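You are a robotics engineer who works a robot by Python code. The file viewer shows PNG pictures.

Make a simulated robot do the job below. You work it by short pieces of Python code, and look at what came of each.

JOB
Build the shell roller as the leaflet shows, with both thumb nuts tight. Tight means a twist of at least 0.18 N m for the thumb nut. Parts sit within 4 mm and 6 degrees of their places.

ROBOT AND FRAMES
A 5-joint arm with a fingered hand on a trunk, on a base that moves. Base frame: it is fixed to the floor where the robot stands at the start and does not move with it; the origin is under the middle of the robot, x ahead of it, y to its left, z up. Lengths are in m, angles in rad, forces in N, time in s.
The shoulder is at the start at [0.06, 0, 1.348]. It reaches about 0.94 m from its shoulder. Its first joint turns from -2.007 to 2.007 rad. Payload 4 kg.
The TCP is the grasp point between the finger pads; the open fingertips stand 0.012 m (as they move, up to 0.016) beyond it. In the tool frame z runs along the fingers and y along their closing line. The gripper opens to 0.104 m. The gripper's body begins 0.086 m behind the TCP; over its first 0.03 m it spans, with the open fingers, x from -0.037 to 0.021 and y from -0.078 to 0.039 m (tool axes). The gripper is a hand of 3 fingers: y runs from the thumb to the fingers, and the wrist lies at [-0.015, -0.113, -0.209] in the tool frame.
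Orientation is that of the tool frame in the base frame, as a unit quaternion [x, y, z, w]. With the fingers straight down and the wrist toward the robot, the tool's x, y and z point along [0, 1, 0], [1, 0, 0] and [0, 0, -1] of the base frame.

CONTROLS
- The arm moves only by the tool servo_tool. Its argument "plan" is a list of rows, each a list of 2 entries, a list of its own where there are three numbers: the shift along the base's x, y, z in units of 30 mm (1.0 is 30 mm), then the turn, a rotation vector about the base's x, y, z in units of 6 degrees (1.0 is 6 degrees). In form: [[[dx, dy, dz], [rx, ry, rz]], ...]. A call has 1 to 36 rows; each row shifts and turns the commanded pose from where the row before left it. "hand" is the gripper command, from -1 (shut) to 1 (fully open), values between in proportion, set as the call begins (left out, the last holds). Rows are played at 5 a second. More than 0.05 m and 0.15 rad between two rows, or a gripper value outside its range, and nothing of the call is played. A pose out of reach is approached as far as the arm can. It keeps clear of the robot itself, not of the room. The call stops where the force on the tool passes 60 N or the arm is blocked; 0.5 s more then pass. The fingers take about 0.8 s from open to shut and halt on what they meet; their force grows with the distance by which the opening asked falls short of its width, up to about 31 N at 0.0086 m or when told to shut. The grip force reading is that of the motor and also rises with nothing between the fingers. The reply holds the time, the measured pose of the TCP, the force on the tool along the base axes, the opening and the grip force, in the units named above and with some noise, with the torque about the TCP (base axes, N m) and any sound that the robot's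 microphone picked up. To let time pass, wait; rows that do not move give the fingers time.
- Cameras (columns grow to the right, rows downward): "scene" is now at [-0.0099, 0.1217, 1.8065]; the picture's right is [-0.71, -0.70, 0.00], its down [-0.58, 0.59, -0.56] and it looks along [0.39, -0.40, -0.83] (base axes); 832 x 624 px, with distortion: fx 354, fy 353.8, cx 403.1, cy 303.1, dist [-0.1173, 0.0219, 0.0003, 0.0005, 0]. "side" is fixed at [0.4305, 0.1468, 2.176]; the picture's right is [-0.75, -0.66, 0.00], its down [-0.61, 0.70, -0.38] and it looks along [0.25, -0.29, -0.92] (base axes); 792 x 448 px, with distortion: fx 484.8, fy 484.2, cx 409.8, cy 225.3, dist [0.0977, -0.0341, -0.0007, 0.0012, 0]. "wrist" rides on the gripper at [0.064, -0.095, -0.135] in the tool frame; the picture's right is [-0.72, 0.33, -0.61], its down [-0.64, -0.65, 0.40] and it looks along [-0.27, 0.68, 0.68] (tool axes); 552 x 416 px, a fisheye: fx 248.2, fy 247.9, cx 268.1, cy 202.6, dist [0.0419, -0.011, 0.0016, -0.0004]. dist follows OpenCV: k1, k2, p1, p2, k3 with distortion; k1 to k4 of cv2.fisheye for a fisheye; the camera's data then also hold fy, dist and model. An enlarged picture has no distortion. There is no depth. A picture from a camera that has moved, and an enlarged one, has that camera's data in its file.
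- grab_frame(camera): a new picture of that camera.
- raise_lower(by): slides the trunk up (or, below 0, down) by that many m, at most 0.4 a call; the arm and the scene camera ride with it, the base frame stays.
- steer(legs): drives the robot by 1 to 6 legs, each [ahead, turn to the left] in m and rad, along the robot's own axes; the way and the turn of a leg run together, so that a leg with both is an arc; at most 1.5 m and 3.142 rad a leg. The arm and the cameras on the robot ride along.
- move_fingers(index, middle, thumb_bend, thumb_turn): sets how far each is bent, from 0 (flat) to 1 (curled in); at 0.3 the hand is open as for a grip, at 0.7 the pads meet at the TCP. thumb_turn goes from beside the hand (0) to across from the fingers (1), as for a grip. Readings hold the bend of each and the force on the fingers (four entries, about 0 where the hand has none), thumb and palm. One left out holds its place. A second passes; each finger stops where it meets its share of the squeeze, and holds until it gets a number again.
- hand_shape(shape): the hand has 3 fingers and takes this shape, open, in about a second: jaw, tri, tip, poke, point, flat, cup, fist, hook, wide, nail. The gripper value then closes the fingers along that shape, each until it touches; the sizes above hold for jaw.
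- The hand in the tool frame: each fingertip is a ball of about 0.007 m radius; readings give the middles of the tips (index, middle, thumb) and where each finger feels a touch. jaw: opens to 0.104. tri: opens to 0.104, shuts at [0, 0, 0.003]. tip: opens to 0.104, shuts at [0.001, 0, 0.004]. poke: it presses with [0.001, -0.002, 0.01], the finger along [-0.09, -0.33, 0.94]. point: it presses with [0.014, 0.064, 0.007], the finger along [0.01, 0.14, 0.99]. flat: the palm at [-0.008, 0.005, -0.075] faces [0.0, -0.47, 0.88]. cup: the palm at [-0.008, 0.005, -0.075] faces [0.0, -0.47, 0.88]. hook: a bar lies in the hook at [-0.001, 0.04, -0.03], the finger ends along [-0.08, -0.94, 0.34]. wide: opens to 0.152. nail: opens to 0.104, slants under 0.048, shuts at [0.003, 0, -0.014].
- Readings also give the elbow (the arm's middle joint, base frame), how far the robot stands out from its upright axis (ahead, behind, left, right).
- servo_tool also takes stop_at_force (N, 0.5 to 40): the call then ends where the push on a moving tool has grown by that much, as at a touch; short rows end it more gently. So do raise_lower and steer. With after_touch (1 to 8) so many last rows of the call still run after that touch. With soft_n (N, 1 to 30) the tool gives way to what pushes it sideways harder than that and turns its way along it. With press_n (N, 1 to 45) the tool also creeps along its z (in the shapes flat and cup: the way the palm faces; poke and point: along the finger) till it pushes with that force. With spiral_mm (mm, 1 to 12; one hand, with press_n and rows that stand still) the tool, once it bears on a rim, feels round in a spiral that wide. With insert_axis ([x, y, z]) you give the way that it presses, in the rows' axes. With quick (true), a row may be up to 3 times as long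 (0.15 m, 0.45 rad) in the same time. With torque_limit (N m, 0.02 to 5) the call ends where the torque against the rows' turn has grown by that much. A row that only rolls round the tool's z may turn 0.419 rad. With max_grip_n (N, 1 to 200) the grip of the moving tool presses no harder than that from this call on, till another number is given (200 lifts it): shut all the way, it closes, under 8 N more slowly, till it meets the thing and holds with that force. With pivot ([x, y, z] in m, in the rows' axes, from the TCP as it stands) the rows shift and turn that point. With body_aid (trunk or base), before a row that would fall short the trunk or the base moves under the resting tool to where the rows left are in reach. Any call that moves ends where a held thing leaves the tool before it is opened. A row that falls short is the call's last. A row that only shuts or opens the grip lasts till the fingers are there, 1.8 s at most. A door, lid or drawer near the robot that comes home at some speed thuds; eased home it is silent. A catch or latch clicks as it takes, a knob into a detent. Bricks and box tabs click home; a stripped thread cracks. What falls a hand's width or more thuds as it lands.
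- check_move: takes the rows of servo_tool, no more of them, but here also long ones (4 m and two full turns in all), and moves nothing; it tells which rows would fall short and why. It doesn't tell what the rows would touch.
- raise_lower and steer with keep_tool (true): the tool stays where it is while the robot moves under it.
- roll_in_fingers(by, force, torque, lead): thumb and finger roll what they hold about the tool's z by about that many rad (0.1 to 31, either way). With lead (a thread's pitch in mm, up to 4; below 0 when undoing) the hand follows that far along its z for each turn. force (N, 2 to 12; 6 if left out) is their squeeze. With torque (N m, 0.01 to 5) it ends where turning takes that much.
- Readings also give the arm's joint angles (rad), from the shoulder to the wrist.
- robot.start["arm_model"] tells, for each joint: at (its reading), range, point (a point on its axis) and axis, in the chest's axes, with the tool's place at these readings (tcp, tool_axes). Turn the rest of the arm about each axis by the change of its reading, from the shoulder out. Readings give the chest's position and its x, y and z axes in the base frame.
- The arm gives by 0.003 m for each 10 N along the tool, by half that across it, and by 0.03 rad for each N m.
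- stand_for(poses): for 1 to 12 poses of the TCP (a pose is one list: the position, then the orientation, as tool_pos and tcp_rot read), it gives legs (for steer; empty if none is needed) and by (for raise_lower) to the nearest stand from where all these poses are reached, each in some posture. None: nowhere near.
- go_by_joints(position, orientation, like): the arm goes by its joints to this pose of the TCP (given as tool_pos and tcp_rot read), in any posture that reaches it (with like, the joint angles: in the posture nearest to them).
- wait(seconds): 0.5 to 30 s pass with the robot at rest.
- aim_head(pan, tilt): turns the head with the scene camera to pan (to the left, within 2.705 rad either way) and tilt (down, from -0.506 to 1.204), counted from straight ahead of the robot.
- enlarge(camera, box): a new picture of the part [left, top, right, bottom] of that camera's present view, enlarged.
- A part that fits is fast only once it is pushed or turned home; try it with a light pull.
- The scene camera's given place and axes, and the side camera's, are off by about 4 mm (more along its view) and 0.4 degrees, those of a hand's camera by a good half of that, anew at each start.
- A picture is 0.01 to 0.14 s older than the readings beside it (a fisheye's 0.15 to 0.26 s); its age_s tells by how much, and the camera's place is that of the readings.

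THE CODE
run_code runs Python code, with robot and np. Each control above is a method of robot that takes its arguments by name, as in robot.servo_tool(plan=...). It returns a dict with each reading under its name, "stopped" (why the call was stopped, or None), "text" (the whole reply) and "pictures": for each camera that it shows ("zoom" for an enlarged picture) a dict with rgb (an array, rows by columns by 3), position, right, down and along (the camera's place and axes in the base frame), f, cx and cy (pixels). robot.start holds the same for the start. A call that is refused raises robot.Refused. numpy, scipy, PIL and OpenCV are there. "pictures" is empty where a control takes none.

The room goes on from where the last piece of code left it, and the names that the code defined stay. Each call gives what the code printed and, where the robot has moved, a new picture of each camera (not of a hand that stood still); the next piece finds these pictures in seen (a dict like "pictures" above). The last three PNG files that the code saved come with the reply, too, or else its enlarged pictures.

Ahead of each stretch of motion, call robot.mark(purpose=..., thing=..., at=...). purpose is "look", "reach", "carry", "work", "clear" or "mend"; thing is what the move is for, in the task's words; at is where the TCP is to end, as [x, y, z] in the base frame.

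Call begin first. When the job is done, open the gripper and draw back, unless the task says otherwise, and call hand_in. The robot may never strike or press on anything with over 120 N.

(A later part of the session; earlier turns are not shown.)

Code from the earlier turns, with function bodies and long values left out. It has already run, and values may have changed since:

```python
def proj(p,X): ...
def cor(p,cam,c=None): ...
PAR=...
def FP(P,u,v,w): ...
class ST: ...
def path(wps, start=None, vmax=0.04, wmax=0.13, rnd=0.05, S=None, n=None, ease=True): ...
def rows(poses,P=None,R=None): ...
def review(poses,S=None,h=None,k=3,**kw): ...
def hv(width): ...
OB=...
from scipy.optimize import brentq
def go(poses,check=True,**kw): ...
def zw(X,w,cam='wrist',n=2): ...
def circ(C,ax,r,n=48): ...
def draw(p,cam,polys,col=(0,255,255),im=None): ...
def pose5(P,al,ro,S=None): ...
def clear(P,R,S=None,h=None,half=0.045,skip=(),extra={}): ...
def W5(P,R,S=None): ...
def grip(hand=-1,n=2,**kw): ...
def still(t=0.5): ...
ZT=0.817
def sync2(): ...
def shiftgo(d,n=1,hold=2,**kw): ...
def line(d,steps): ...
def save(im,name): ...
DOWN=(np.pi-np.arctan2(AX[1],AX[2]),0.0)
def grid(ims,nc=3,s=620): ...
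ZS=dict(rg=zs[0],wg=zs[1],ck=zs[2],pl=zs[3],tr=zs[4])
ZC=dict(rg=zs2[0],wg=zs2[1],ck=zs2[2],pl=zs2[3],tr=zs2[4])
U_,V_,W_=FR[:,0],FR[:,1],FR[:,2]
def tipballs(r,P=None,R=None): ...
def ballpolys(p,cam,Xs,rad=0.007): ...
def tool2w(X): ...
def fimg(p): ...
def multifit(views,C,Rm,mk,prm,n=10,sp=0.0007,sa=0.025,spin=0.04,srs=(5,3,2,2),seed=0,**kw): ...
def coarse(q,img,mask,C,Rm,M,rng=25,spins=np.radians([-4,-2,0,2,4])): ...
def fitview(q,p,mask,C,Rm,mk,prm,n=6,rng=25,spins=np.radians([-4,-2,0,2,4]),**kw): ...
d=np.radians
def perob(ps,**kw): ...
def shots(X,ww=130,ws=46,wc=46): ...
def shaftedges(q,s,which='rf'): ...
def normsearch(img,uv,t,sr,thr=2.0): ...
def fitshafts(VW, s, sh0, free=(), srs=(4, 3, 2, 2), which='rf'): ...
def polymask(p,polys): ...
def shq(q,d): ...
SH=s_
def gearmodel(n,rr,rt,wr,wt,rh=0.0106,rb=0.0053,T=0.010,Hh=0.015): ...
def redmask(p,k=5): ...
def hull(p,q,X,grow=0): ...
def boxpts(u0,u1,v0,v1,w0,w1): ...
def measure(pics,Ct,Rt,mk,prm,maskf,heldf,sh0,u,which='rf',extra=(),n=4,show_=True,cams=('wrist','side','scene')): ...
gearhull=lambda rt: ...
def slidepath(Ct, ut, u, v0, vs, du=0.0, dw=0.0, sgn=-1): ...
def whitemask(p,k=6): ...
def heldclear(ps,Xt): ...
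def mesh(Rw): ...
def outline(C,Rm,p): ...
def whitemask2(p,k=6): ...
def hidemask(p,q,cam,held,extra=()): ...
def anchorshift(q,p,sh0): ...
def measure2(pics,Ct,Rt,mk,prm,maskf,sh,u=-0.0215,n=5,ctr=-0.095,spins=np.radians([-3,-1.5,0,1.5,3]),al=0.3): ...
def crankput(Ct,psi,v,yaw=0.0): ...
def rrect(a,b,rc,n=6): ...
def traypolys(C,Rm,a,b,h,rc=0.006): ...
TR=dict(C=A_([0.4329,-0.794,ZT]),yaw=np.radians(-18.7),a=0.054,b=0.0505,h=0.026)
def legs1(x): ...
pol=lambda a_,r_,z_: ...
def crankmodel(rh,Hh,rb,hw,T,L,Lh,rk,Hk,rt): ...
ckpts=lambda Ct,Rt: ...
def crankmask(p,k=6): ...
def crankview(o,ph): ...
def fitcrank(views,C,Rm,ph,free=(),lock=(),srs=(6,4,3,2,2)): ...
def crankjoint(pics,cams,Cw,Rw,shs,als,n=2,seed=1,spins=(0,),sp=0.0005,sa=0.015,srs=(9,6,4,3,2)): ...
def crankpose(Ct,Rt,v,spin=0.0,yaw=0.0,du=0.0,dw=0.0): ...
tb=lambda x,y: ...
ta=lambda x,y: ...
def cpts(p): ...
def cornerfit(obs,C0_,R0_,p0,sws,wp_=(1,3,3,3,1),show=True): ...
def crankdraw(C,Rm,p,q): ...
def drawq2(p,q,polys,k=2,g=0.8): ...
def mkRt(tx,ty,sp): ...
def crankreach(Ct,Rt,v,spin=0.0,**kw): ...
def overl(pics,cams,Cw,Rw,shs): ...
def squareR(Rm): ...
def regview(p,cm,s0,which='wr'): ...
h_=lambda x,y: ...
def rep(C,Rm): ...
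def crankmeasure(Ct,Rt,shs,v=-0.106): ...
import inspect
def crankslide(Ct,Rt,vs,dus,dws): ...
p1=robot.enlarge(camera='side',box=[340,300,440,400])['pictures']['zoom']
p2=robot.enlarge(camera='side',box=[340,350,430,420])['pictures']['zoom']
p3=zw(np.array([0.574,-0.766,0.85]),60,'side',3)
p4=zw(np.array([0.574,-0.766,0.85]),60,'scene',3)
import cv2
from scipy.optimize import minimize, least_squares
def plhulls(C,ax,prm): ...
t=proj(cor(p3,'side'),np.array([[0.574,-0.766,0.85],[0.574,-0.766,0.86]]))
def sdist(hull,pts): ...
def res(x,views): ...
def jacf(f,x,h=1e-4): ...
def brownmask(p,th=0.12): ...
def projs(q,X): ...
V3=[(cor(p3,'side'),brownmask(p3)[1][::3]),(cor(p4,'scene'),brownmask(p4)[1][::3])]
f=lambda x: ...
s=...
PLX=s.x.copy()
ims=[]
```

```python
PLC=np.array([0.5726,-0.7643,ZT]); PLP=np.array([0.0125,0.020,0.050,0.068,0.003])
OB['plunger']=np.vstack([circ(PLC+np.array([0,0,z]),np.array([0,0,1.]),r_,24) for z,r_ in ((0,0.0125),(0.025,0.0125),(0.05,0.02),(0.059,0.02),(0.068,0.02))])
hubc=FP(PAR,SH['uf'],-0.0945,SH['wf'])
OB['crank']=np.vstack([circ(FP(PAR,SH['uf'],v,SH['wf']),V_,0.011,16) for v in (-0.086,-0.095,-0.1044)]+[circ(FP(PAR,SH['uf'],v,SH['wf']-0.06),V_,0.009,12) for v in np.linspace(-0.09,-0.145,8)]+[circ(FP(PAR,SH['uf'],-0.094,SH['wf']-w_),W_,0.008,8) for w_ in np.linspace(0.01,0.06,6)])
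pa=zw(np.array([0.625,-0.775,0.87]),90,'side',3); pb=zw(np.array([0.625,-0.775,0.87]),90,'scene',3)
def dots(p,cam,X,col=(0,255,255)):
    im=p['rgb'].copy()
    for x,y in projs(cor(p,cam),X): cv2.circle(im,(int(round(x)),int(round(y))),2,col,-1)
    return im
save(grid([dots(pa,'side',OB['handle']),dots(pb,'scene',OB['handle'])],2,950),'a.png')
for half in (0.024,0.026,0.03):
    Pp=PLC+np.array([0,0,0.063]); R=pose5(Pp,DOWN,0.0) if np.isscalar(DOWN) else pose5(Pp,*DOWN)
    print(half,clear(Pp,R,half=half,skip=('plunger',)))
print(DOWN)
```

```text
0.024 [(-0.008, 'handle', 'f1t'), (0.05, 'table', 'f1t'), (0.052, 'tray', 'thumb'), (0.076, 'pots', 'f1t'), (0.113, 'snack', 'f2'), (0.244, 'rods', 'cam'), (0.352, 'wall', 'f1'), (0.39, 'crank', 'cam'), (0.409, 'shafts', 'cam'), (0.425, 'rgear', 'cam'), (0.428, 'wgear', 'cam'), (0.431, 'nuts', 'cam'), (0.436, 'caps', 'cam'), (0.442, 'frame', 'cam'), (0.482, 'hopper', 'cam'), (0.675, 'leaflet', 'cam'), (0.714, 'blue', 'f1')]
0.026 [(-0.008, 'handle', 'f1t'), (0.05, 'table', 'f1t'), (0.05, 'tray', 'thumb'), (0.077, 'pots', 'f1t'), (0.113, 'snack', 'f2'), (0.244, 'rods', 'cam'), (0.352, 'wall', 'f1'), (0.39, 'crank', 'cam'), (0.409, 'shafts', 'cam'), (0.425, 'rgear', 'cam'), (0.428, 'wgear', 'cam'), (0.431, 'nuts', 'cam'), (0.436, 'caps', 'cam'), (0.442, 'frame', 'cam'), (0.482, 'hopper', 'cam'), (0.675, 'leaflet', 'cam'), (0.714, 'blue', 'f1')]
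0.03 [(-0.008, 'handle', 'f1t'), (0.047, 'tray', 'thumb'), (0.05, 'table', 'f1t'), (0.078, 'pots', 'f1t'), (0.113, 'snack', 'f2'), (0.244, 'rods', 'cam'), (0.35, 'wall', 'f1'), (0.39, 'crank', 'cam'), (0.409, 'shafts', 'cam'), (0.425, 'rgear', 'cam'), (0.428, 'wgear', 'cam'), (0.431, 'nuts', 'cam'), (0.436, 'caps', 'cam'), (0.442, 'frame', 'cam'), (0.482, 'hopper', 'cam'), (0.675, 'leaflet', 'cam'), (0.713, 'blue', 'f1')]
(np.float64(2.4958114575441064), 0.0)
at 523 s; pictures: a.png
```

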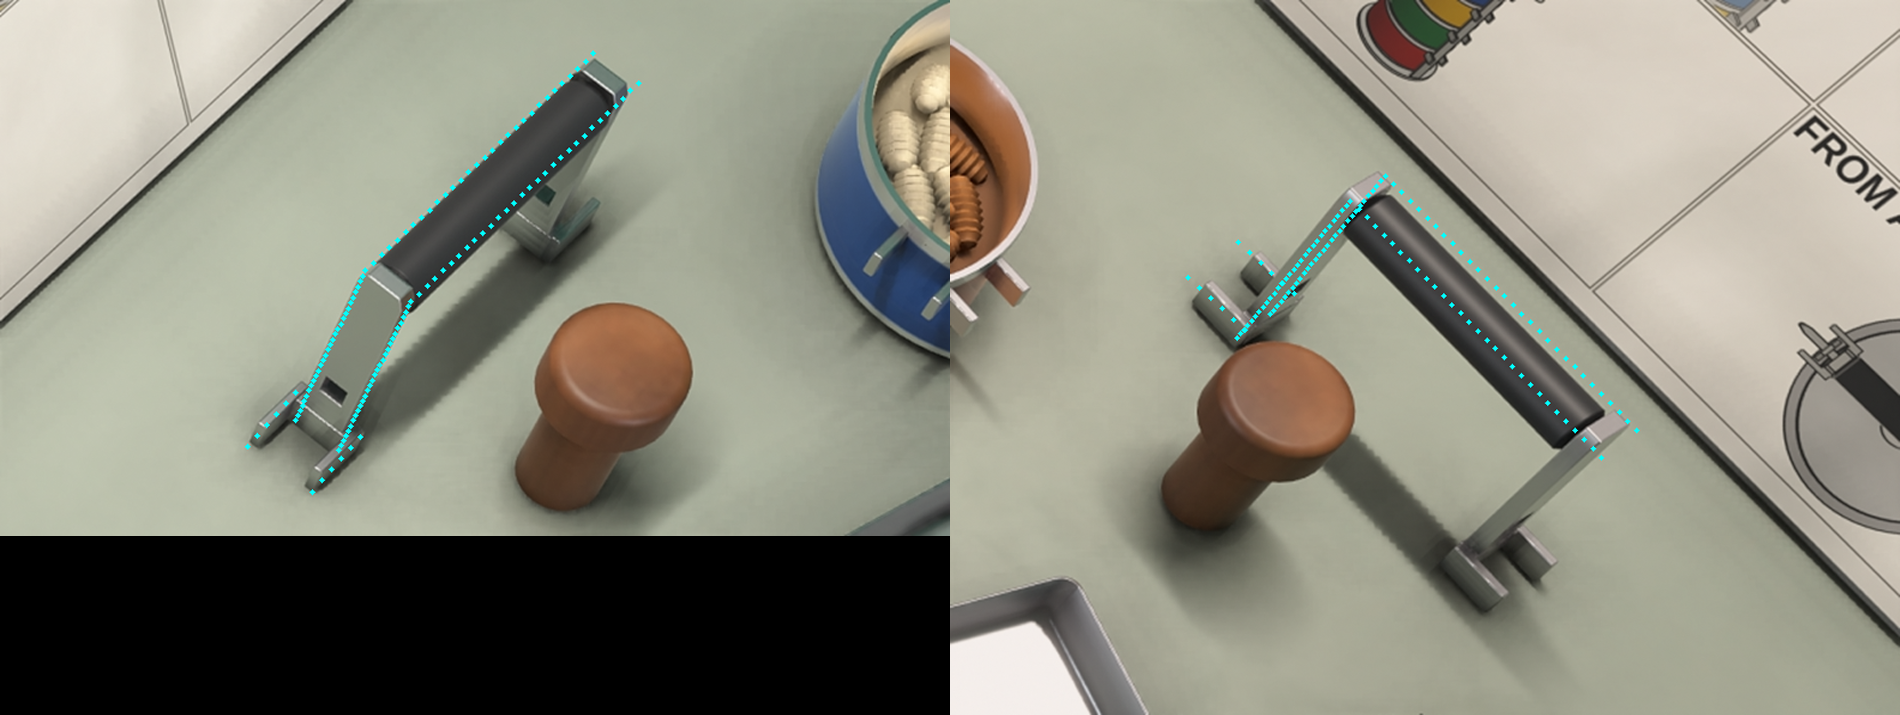

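```python
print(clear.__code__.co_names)
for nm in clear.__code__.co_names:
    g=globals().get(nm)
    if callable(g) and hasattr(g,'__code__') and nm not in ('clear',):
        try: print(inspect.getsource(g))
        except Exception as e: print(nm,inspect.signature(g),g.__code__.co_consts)
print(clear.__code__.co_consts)
print(ST.r['fingertips'],ST.r['bend'])
pa=zw(tool2w([0,0,-0.03]),90,'side',3)
q=cor(pa,'side'); im=pa['rgb'].copy()
for y in np.arange(-0.07,0.071,0.01):
    L=projs(q,np.array([tool2w([0.005,y,z]) for z in (0.01,-0.1)])); cv2.line(im,tuple(np.round(L[0]).astype(int)),tuple(np.round(L[1]).astype(int)),(0,255,255) if abs(y)>1e-4 else (255,0,0),1,cv2.LINE_AA)
for z in np.arange(0.01,-0.101,-0.01):
    L=projs(q,np.array([tool2w([0.005,y,z]) for y in (-0.07,0.07)])); cv2.line(im,tuple(np.round(L[0]).astype(int)),tuple(np.round(L[1]).astype(int)),(0,255,255) if abs(z)>1e-4 else (255,0,0),1,cv2.LINE_AA)
save(cv2.resize(im,None,fx=2,fy=2,interpolation=cv2.INTER_CUBIC),'a.png')
```

```text
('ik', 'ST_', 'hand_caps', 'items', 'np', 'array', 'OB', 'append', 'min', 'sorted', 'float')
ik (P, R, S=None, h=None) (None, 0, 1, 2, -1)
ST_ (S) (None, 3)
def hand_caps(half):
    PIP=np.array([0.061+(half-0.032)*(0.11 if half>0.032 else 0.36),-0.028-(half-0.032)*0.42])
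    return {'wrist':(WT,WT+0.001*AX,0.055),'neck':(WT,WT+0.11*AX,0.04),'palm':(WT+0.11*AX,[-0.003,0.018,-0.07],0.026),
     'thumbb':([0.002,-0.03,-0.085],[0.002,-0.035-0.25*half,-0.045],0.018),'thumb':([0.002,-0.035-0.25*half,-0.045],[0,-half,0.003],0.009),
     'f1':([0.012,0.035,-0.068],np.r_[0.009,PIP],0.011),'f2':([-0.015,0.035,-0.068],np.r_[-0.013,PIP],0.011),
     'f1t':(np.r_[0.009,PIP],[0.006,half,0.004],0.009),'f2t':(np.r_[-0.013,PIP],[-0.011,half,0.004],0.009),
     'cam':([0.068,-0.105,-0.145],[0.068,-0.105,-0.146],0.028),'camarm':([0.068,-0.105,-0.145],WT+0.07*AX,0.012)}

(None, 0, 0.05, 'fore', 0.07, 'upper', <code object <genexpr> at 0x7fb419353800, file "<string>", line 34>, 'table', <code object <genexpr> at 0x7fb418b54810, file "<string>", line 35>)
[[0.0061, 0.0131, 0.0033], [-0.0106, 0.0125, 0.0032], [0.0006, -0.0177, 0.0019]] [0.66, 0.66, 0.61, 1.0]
at 523 s; pictures: a.png
```

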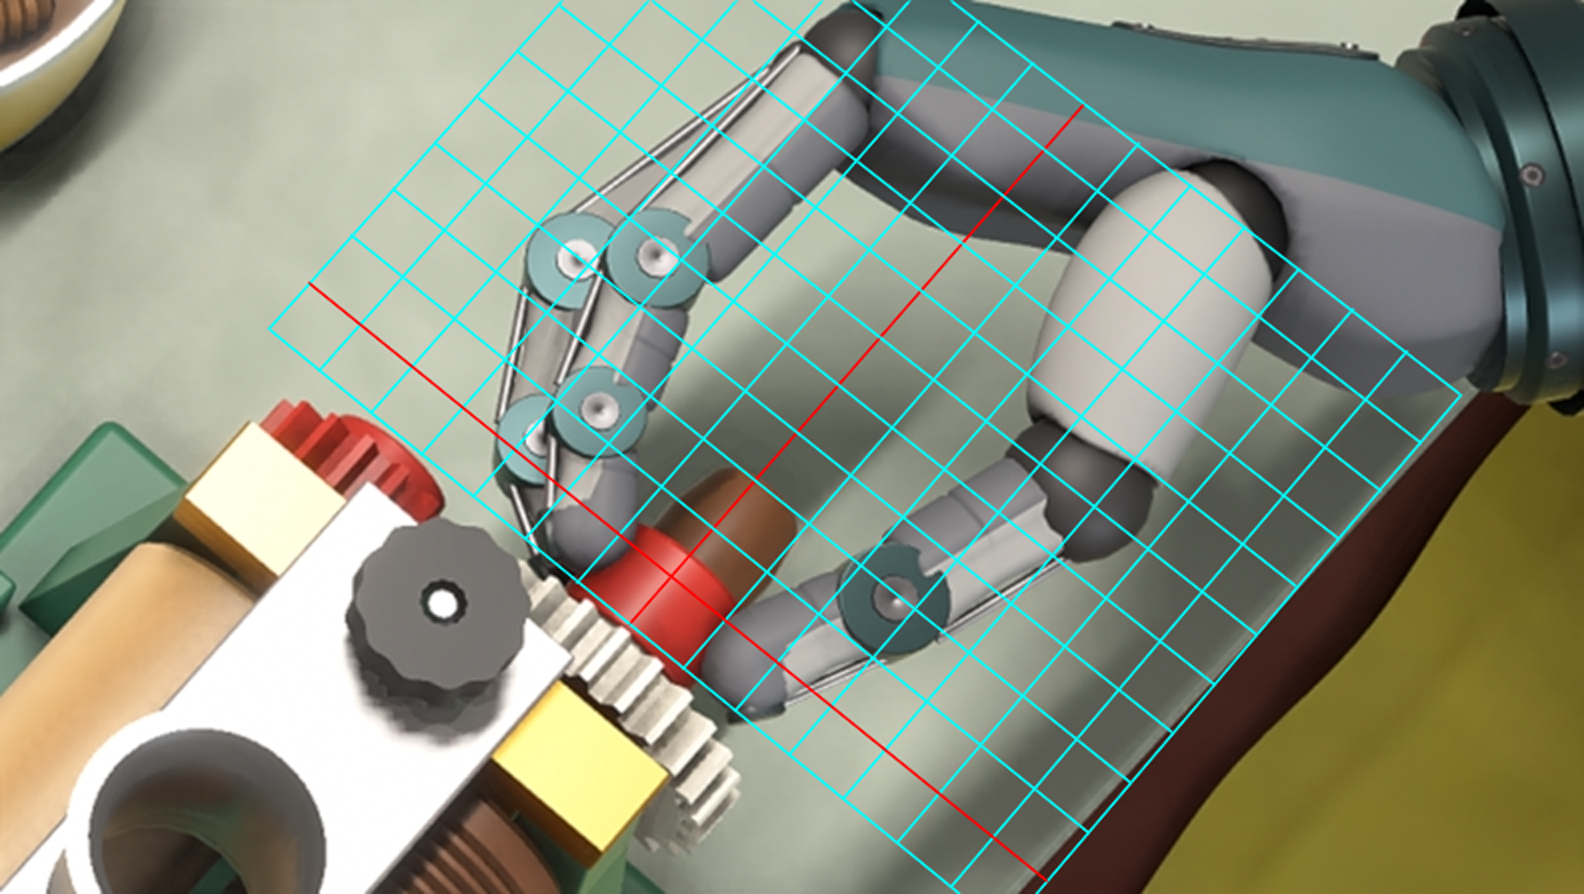

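```python
bar=[np.array([0.636,-0.729,0.894]),np.array([0.628,-0.835,0.894])]
axb=(bar[1]-bar[0])/np.linalg.norm(bar[1]-bar[0])
OB['handle']=np.vstack([OB['handle']]+[circ(bar[0]+(bar[1]-bar[0])*t,axb,0.008,10) for t in np.linspace(0,1,28)])
HC=PLC+np.array([0,0,0.0578]); CtP=np.array([-0.002,0.0,0.0035])
def levelal(ro,P,S=None):
    return brentq(lambda al:pose5(P,al,ro,S)[2,1],d(80),d(160))
def plpick(C,ro,S=None,Ct=CtP):
    P=C.copy()
    for i in range(8):
        al=levelal(ro,P,S); R=pose5(P,al,ro,S); P=C-R@Ct
    return P,R,al
for ro in (-70,-60,-50,-40,-30,0,20,30,40,50,60,70):
    P,R,al=plpick(HC,d(ro))
    c=clear(P,R,half=0.033,skip=('plunger',))
    print(ro,'al %.1f'%np.degrees(al),'tilt %.1f'%np.degrees(np.arccos(-R[2,2])),'yaw y %.1f'%np.degrees(np.arctan2(R[1,1],R[0,1])),c[:3])
```

```text
-70 al 114.4 tilt 58.8 yaw y 60.8 [(0.012, 'pots', 'f1'), (0.027, 'handle', 'f2t'), (0.038, 'tray', 'cam')]
-60 al 123.6 tilt 46.2 yaw y 55.4 [(0.02, 'pots', 'f1'), (0.023, 'handle', 'f2t'), (0.043, 'table', 'f1t')]
-50 al 130.5 tilt 35.6 yaw y 48.8 [(0.016, 'handle', 'f2t'), (0.029, 'pots', 'f1'), (0.044, 'table', 'f1t')]
-40 al 135.5 tilt 26.8 yaw y 41.3 [(0.005, 'handle', 'f2'), (0.04, 'pots', 'f1'), (0.045, 'table', 'f1t')]
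-30 al 139.0 tilt 19.2 yaw y 33.3 [(-0.003, 'handle', 'f2'), (0.046, 'table', 'f1t'), (0.048, 'tray', 'thumb')]
0 al 143.0 tilt 0.0 yaw y 7.7 [(-0.009, 'handle', 'f2t'), (0.043, 'tray', 'thumb'), (0.048, 'table', 'f1t')]
20 al 141.3 tilt 12.4 yaw y -9.4 [(-0.009, 'handle', 'f2'), (0.045, 'tray', 'thumb'), (0.046, 'table', 'f2t')]
30 al 139.0 tilt 19.2 yaw y -17.6 [(-0.01, 'handle', 'f2'), (0.045, 'table', 'f2t'), (0.047, 'tray', 'thumb')]
40 al 135.5 tilt 26.8 yaw y -25.4 [(-0.008, 'handle', 'f1t'), (0.044, 'table', 'f2t'), (0.049, 'tray', 'thumb')]
50 al 130.5 tilt 35.7 yaw y -32.5 [(-0.005, 'handle', 'f1'), (0.043, 'table', 'f2t'), (0.052, 'tray', 'thumb')]
60 al 123.6 tilt 46.2 yaw y -38.7 [(0.0, 'handle', 'f1'), (0.042, 'table', 'f2t'), (0.053, 'tray', 'thumb')]
70 al 114.4 tilt 58.8 yaw y -43.7 [(0.008, 'handle', 'f1'), (0.039, 'pots', 'f2'), (0.041, 'table', 'f2t')]
at 523 s; pictures: none, as the robot has not moved
```

```python
ROP=d(-46)
Pg,Rg,alg=plpick(HC,ROP)
print('grasp',Pg,np.degrees(alg),clear(Pg,Rg,half=0.032,skip=('plunger',))[:3])
for dz in (0.005,0.01,0.02,0.03):
    P=Pg+np.array([0,0,dz]); print(dz,clear(P,pose5(P,alg,ROP),half=0.032)[:3])
S2=np.array([0.047,-0.66,1.347])
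HOP=FP(PAR,0.0005,-0.0005,0.0625)
Ph,Rh,alh=plpick(HOP+np.array([0,0,0.0078]),ROP,S2)
print('put',Ph,clear(Ph,Rh,S=S2,half=0.03,skip=('hopper',))[:4])
sync2()
al0,ro0=W5(ST.cP,ST.cR)[1:]
P0=ST.cP.copy()
Phov=Pg+np.array([0,0,0.034])
wps=[(P0-V_*0.05,al0,ro0),(P0-V_*0.13+np.array([0.01,0,0.06]),d(112),d(65)),(np.array([0.52,-0.66,1.02]),d(135),d(-25)),(Pg+np.array([0,0,0.085]),alg,ROP),(Phov,alg,ROP)]
ps=path(wps)
print(len(ps)); print(perob(ps,half=0.032))
for p,R in ps: print(np.round(p,3),np.round(np.degrees(W5(p,R)[1:]),1))
print(robot.check_move(plan=rows(ps[:36]))['text'][:300])
```

```text
grasp [ 0.5701 -0.7618  0.8767] 132.6760262913507 [(0.012, 'handle', 'f2'), (0.033, 'pots', 'f1'), (0.044, 'table', 'f1t')]
0.005 [(0.004, 'plunger', 'f1t'), (0.012, 'handle', 'f2t'), (0.036, 'pots', 'f1')]
0.01 [(0.003, 'plunger', 'thumb'), (0.013, 'handle', 'f2t'), (0.039, 'pots', 'f1')]
0.02 [(0.005, 'plunger', 'f1t'), (0.016, 'handle', 'f2t'), (0.046, 'pots', 'f1')]
0.03 [(0.011, 'plunger', 'f1t'), (0.018, 'handle', 'f2t'), (0.054, 'pots', 'f1')]
put [ 0.4609 -0.1821  1.0021] [(0.034, 'nuts', 'thumb'), (0.039, 'frame', 'f1t'), (0.041, 'caps', 'f1t'), (0.064, 'wgear', 'thumb')]
24
[(0.012, 'crank', 'thumb', 0), (0.012, 'shafts', 'f1t', 0), (0.013, 'rgear', 'f1t', 0), (0.014, 'plunger', 'f1t', 23), (0.019, 'handle', 'f2t', 23), (0.02, 'wgear', 'f1t', 0), (0.032, 'frame', 'f1t', 0), (0.037, 'caps', 'f1t', 0), (0.04, 'nuts', 'f1t', 0), (0.051, 'table', 'wrist', 0)]
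None
[ 0.439 -0.294  0.916] [95.7 91.5]
[ 0.438 -0.321  0.919] [96.5 90.1]
[ 0.439 -0.351  0.931] [99.9 84.7]
[ 0.441 -0.369  0.945] [103.5  78.8]
[ 0.443 -0.387  0.958] [107.2  72.8]
[ 0.445 -0.406  0.97 ] [110.6  66.5]
[ 0.449 -0.425  0.978] [113.2  59.7]
[ 0.455 -0.445  0.982] [115.2  52.6]
[ 0.461 -0.465  0.986] [117.   45.3]
[ 0.467 -0.485  0.989] [118.9  38.1]
[ 0.473 -0.506  0.993] [120.8  30.8]
[ 0.479 -0.526  0.996] [122.6  23.4]
[ 0.486 -0.547  1.   ] [124.5  15.9]
[ 0.492 -0.567  1.004] [126.4   8.5]
[ 0.498 -0.588  1.007] [128.4   0.9]
[ 0.505 -0.609  1.011] [130.3  -6.7]
[ 0.511 -0.63   1.015] [132.3 -14.3]
[ 0.519 -0.654  1.016] [134.  -22.2]
[ 0.533 -0.685  1.005] [134.4 -30.2]
[ 0.547 -0.715  0.988] [133.7 -36.4]
[ 0.561 -0.744  0.97 ] [133.1 -42.2]
[ 0.569 -0.759  0.942] [132.7 -45.5]
[ 0.57  -0.762  0.92 ] [132.7 -46. ]
[ 0.57  -0.762  0.911] [132.7 -46. ]
every row is in reach
fingertips at the last pose, as now bent (base frame): [[0.577, -0.75, 0.905], [0.587, -0.76, 0.914], [0.558, -0.775, 0.908]]
at 523 s; pictures: scene, wrist, side
```

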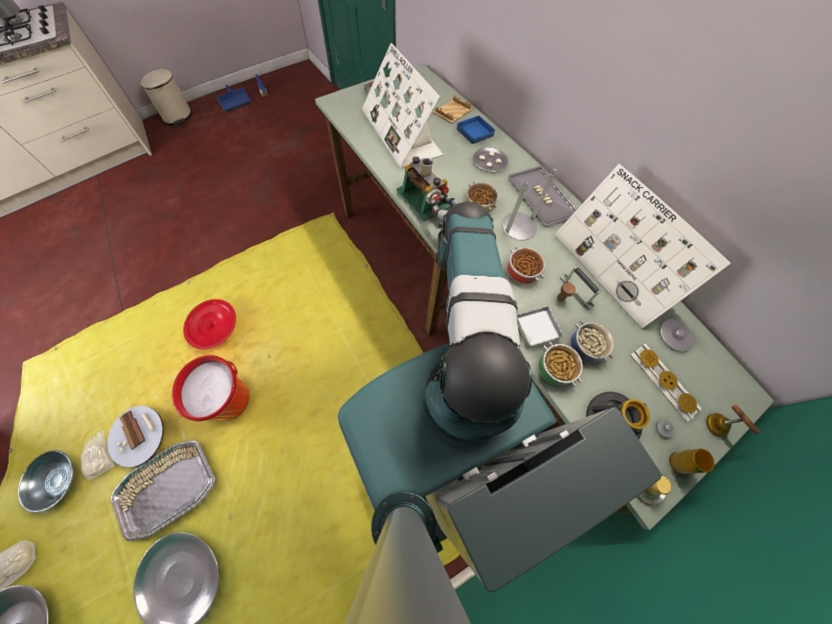

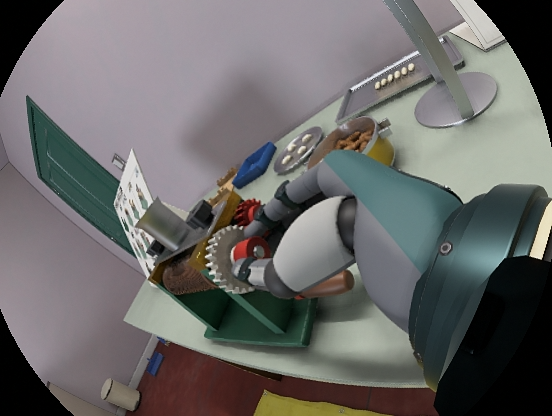

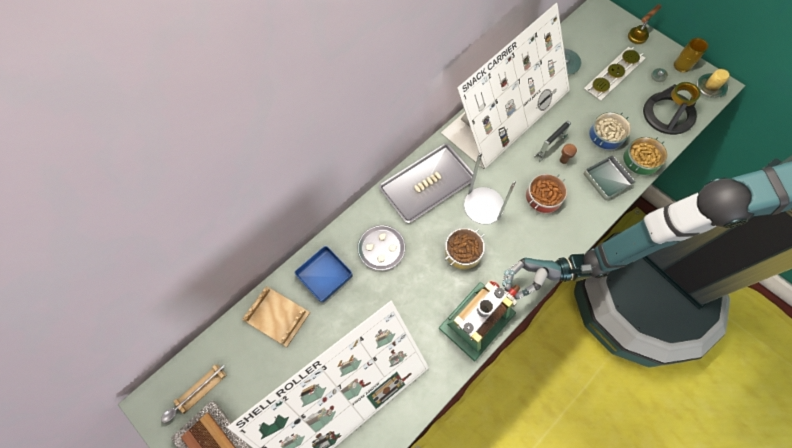

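```python
robot.mark(purpose='clear',thing='crank',at=[float(x) for x in P0-V_*0.05])
r=grip(hv(0.030),2)
ps1=line(None,[-V_*0.008,-V_*0.018,-V_*0.024])
r=go(ps1)
wps=[(P0-V_*0.13+np.array([0.01,0,0.06]),d(112),d(65)),(np.array([0.52,-0.66,1.02]),d(135),d(-25)),(Pg+np.array([0,0,0.085]),alg,ROP),(Phov,alg,ROP)]
ps=path(wps); perob(ps,half=0.032)
robot.mark(purpose='reach',thing='plunger',at=[float(x) for x in Pg])
r=go(ps,hand=hv(0.050))
r=still(); print(ST.P-Phov, np.degrees(W5(ST.P,ST.R)[1:]), r['fingertips'])
X=PLC+np.array([0,0,0.06])
a,b,c=shots(X,170,70,70)
X2=FP(PAR,SH['uf'],-0.11,SH['wf']-0.03); e=zw(X2,60,'scene',2)
save(grid([a['rgb'],b['rgb'],c['rgb'],e['rgb']],2,800),'a.png')
```

```text
t 523.9 stop None P [ 0.4389 -0.2814  0.9162] dP mm [-0.5 -0.5  0.2] dR deg [-0.11 -0.    0.01] F [-0.3, 0.1, 0.3] T [0.01, -0.03, 0.02] w 0.0308 gf 0.0 ff [0.1, 0.1, 0.0, 0.1, 0.0, 0.0]
{'mean force': [-0.03, -0.86, 0.79], "joints allow a turn about the tool's z of": [0.175, -0.175], 'stops so far': 1}
tips [[0.0062, 0.0219, 0.004], [-0.0112, 0.0229, 0.0042], [0.0006, -0.024, 0.0031]] bend [0.59, 0.59, 0.58, 1.0]
t 525.0 stop None P [ 0.438  -0.3309  0.9169] dP mm [0.4 0.  0.9] dR deg [-0.06 -0.25 -0.01] F [-0.2, -0.4, 0.2] T [0.0, 0.0, 0.02] w 0.0307 gf 0.1 ff [0.0, 0.0, 0.1, 0.1, 0.1, 0.1]
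{"joints allow a turn about the tool's z of": [0.175, -0.175], 'stops so far': 1}
[(0.014, 'plunger', 'f1t', 22), (0.019, 'handle', 'f2t', 22), (0.042, 'crank', 'thumb', 0), (0.044, 'shafts', 'thumb', 0), (0.057, 'rgear', 'f1t', 0), (0.058, 'pots', 'f1', 22), (0.06, 'wgear', 'thumb', 0), (0.062, 'table', 'wrist', 0), (0.074, 'rods', 'f1', 9), (0.075, 'frame', 'thumb', 0)]
t 530.4 stop None P [ 0.5729 -0.7634  0.9134] dP mm [ 2.8 -1.6  2.7] dR deg [ 0.04 -0.03  0.05] F [-0.4, 0.5, 0.0] T [0.01, 0.0, 0.04] w 0.0497 gf 0.2 ff [0.1, 0.0, 0.1, 0.1, 0.0, 0.0]
{"joints allow a turn about the tool's z of": [0.0, 0.0], 'stops so far': 1}
[ 0.0028 -0.0015  0.0027] [132.7756 -46.0784] [[0.0063, 0.0323, 0.004], [-0.0114, 0.0319, 0.004], [-0.0001, -0.033, 0.0029]]
at 531 s; pictures: scene, wrist, side, a.png
```

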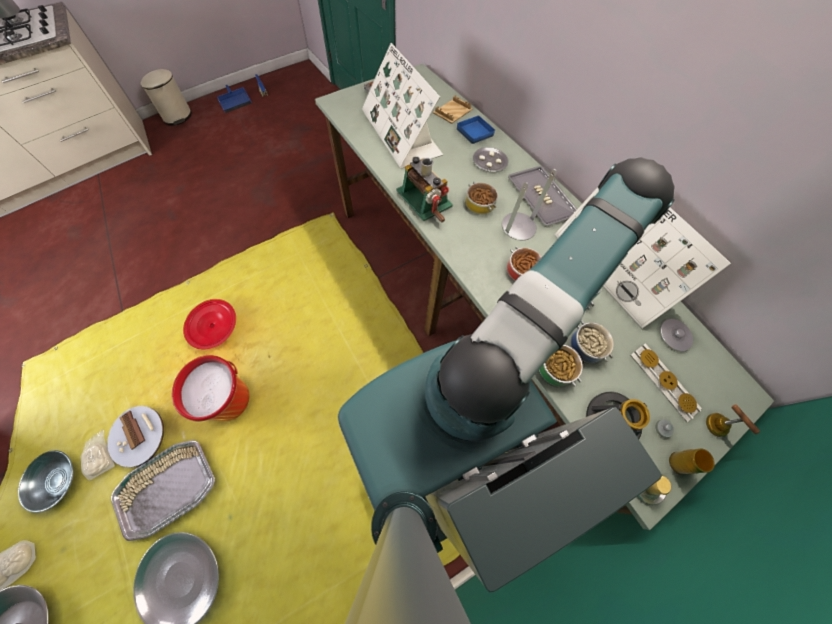

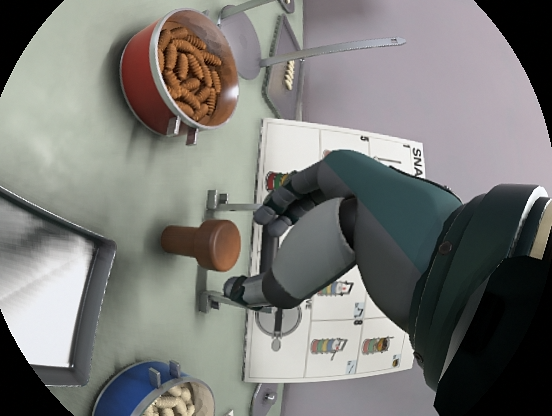

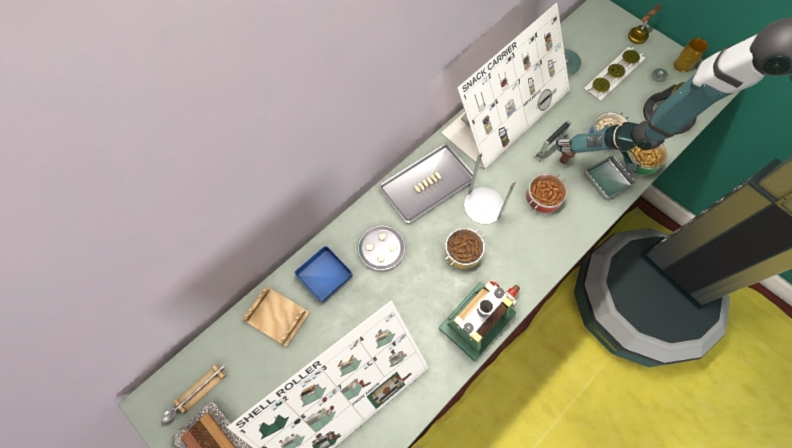

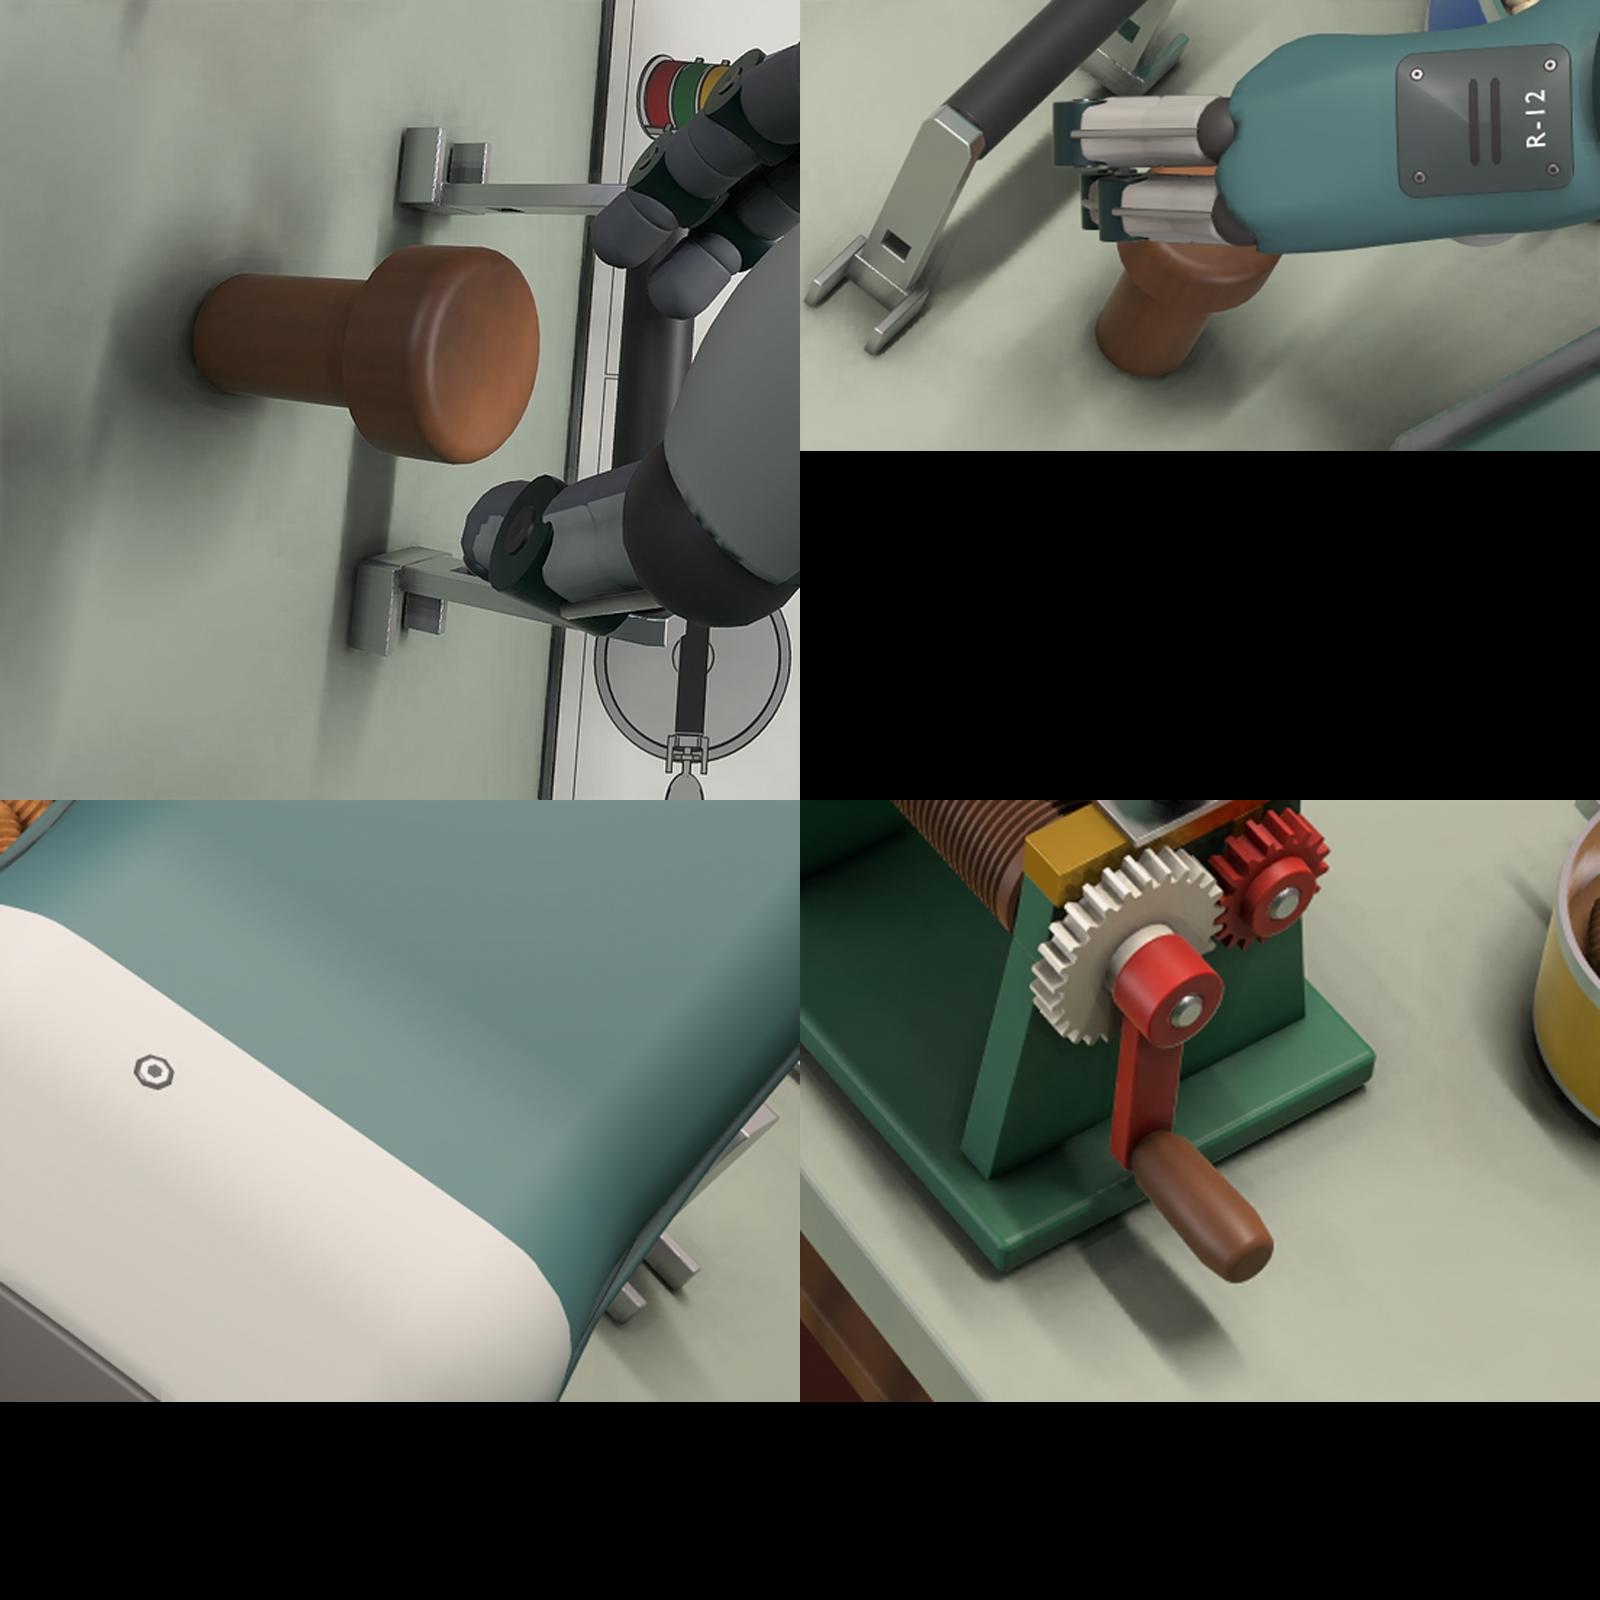

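```python
qa=cor(a,'wrist'); ca=brownmask(a,0.14)[1][::3]
def res1(x,q,c):
    b_,h_=plhulls(np.array([x[0],x[1],x[2]]),np.array([0,0,1.0]),[0.0125,0.020,0.050,0.068,0.003])
    return np.minimum(sdist(projs(q,b_),c),sdist(projs(q,h_),c))
f=lambda x:res1(x,qa,ca)
s=least_squares(f,PLC.copy(),jac=lambda x:jacf(f,x,5e-5),loss='soft_l1'); print(s.x-PLC,np.abs(s.fun).mean())
f=lambda x:res1(np.r_[x,ZT],qa,ca)
s=least_squares(f,PLC[:2].copy(),jac=lambda x:jacf(f,x,5e-5),loss='soft_l1'); print(s.x-PLC[:2],np.abs(s.fun).mean())
def res2(x,q,c):
    b_,h_=plhulls(np.array([x[0],x[1],ZT]),np.array([0,0,1.0]),[x[2],x[3],x[4],x[5],0.003])
    return np.minimum(sdist(projs(q,b_),c),sdist(projs(q,h_),c))
f=lambda x:res2(x,qa,ca)
s=least_squares(f,np.r_[PLC[:2],0.0125,0.02,0.05,0.068],jac=lambda x:jacf(f,x,5e-5),loss='soft_l1'); print(s.x[:2]-PLC[:2],s.x[2:],np.abs(s.fun).mean())
def drawhulls(p,q,hs,col=(0,255,255),im=None):
    im=p['rgb'].copy() if im is None else im
    for h in hs:
        hh=cv2.convexHull(projs(q,h).astype(np.float32)); cv2.polylines(im,[np.round(hh*8).astype(np.int32)],True,col,1,cv2.LINE_AA,3)
    return im
im=drawhulls(a,qa,plhulls(PLC,np.array([0,0,1.]),PLP))
im=draw(a,'wrist',ballpolys(a,'wrist',tipballs(ST.r)),(255,255,0),im)
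save(im,'a.png')
```

```text
[0.0008 0.0014 0.0019] 1.1012258987684311
[0.0029 0.0013] 1.438544139697811
[0.0023 0.0012] [0.0123 0.0203 0.0498 0.0689] 0.6887924682062808
at 531 s; pictures: a.png
```

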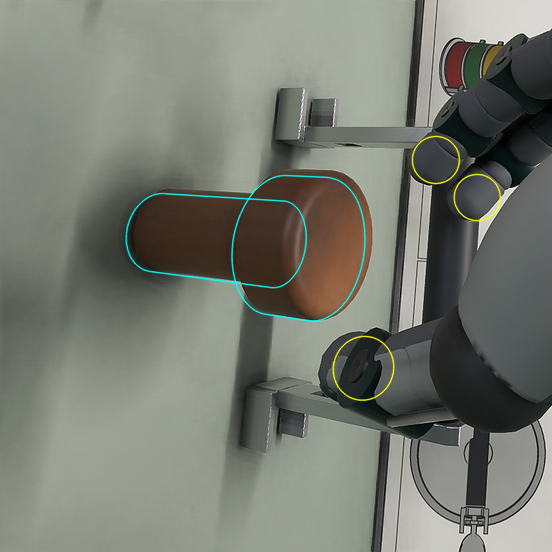

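```python
Pg2=Pg+np.array([0.0007,0.0007,0.0005])
dP=Pg2-ST.P; print(dP)
lat=np.array([dP[0],dP[1]*0.7,0])
steps=[lat*0.7+np.array([0,0,-0.007]),lat*0.3+np.array([0,0,-0.012]),np.array([0,0,-0.011]),np.array([0,0,dP[2]+0.030]),np.zeros(3)]
ps=line(None,steps)
r=go(ps)
print('left',Pg2-ST.P)
print('head in tool',ST.R.T@(HC+np.array([0.0007,0.0007,0.0005])-ST.P))
a=zw(PLC+np.array([0,0,0.05]),170,'wrist',2); b=zw(PLC+np.array([0,0,0.06]),70,'side',2)
save(grid([a['rgb'],b['rgb']],2,800),'a.png')
```

```text
[-0.0021  0.0022 -0.0362]
t 532.2 stop None P [ 0.568  -0.7613  0.8749] dP mm [ 0.1 -1.   0.4] dR deg [ 0.06  0.07 -0.16] F [0.2, 0.2, 0.5] T [0.02, 0.02, 0.0] w 0.0497 gf 0.0 ff [0.1, 0.0, 0.1, 0.0, 0.0, 0.1]
{"joints allow a turn about the tool's z of": [0.0, 0.0], 'stops so far': 1}
left [0.0028 0.0002 0.0023]
head in tool [-0.0048  0.002   0.0025]
at 532 s; pictures: scene, wrist, side, a.png
```

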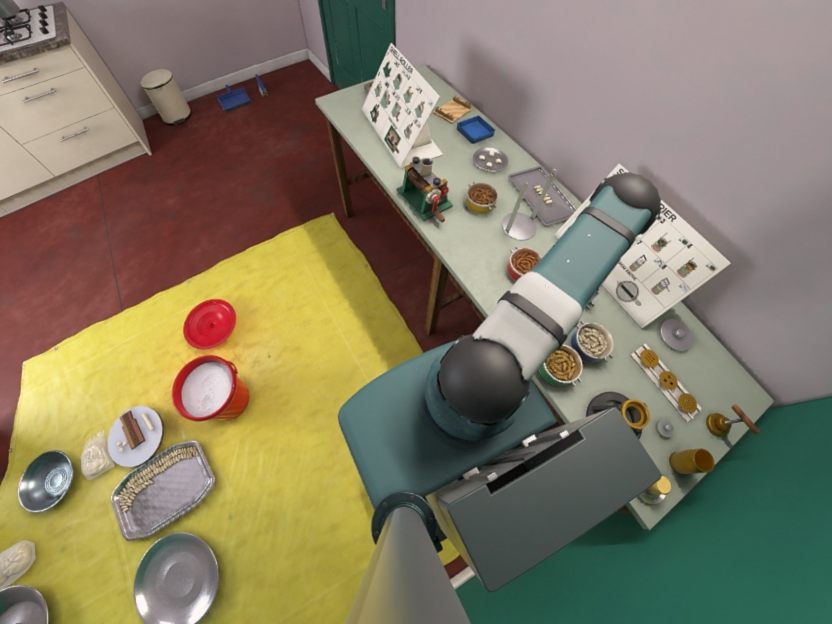

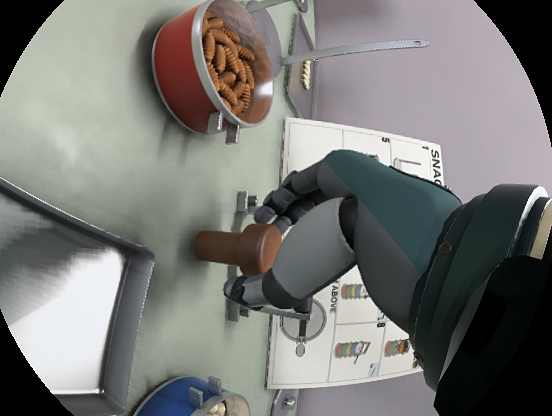

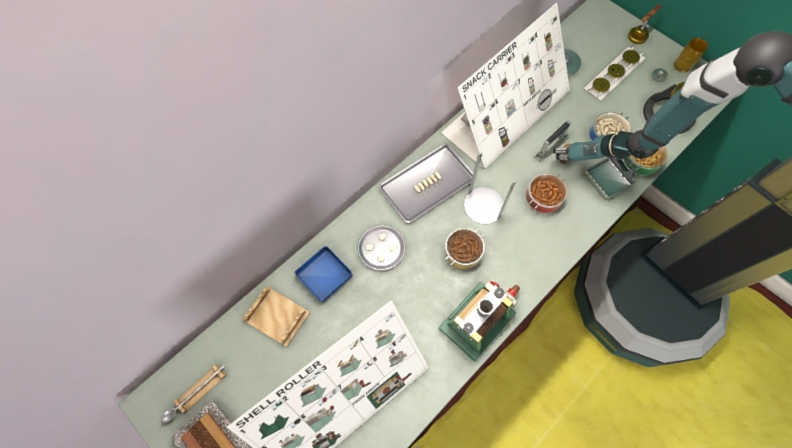

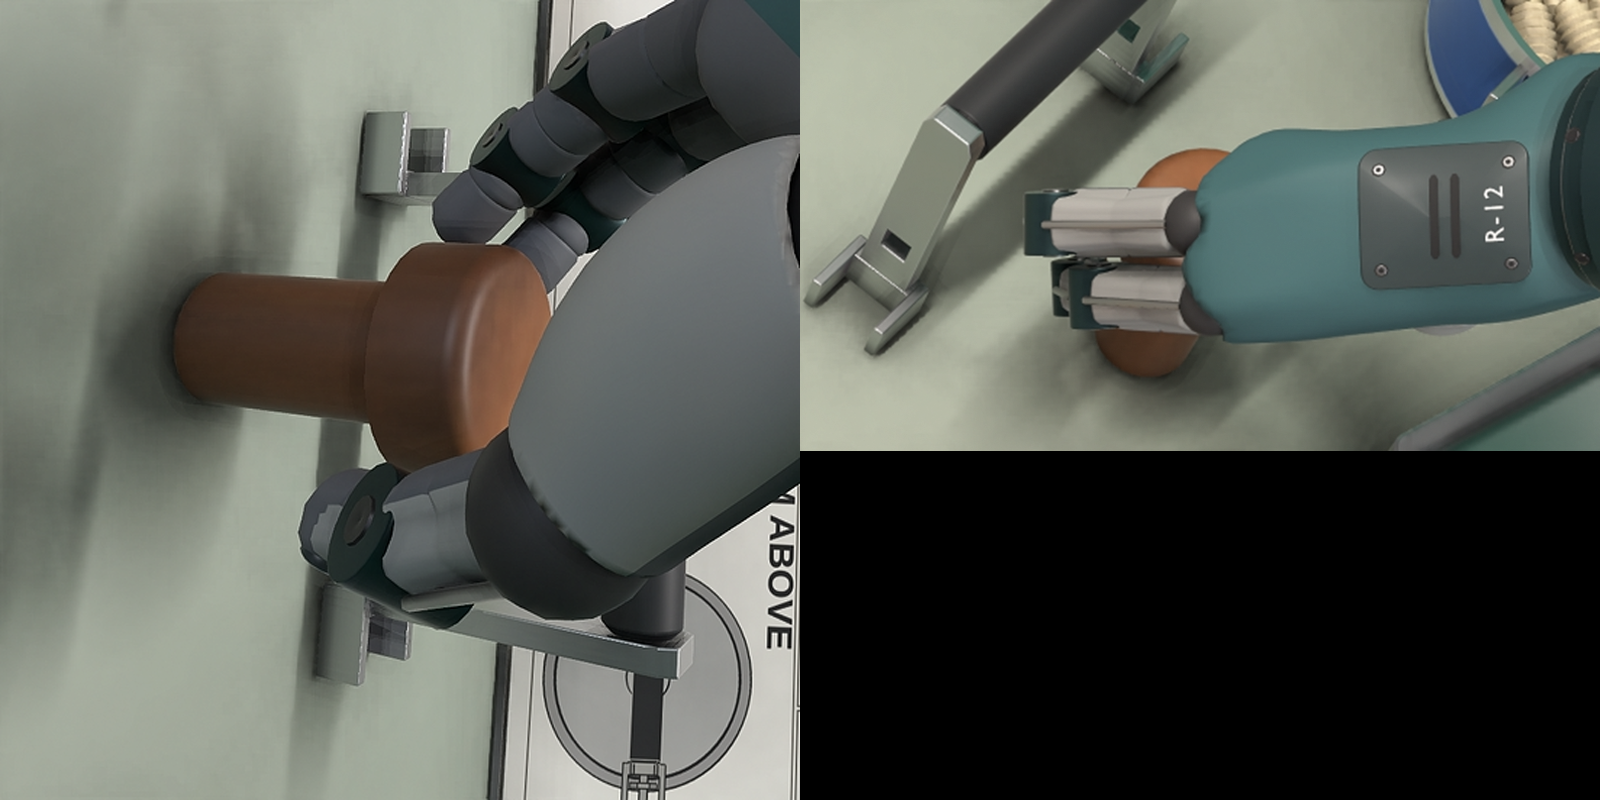

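```python
r=shiftgo(np.array([0.0024,0.0001,0.0020]),1,1)
print('left',Pg2-ST.P)
e=Pg2-ST.P
if np.linalg.norm(e)<0.002:
    r=grip(-1,3,max_grip_n=14)
    print(r.get('touch'))
a=zw(PLC+np.array([0,0,0.05]),170,'wrist',2); b=zw(PLC+np.array([0,0,0.06]),70,'side',2)
save(grid([a['rgb'],b['rgb']],2,800),'a.png')
```

```text
t 532.6 stop None P [ 0.5697 -0.7612  0.8757] dP mm [-0.6 -1.  -0.8] dR deg [ 0.05  0.07 -0.13] F [0.0, 0.0, 0.2] T [-0.01, -0.02, -0.01] w 0.0497 gf 0.1 ff [0.0, 0.0, 0.0, 0.1, 0.0, 0.0]
{"joints allow a turn about the tool's z of": [0.0, 0.0], 'stops so far': 1}
left [0.0011 0.0001 0.0015]
t 534.3 stop None P [ 0.5698 -0.7612  0.8758] dP mm [-0.5 -1.  -0.7] dR deg [ 0.05  0.07 -0.13] F [-0.2, -0.5, 0.1] T [0.03, -0.01, 0.04] w 0.0357 gf 9.8 ff [5.3, 3.4, 0.0, 0.1, 8.6, 0.0]
{'mean force': [0.03, -0.21, 0.07], 'touch': [[0.006, 0.0197, 0.0037], [-0.0099, 0.0194, 0.0027], [-0.0005, -0.0202, 0.0043]], "joints allow a turn about the tool's z of": [0.0, 0.0], 'stops so far': 1}
tips [[0.0056, 0.0238, 0.0043], [-0.0111, 0.0234, 0.0039], [0.0008, -0.0266, 0.0025]] bend [0.57, 0.57, 0.56, 1.0]
[[0.006, 0.0197, 0.0037], [-0.0099, 0.0194, 0.0027], [-0.0005, -0.0202, 0.0043]]
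at 534 s; pictures: scene, wrist, side, a.png
```

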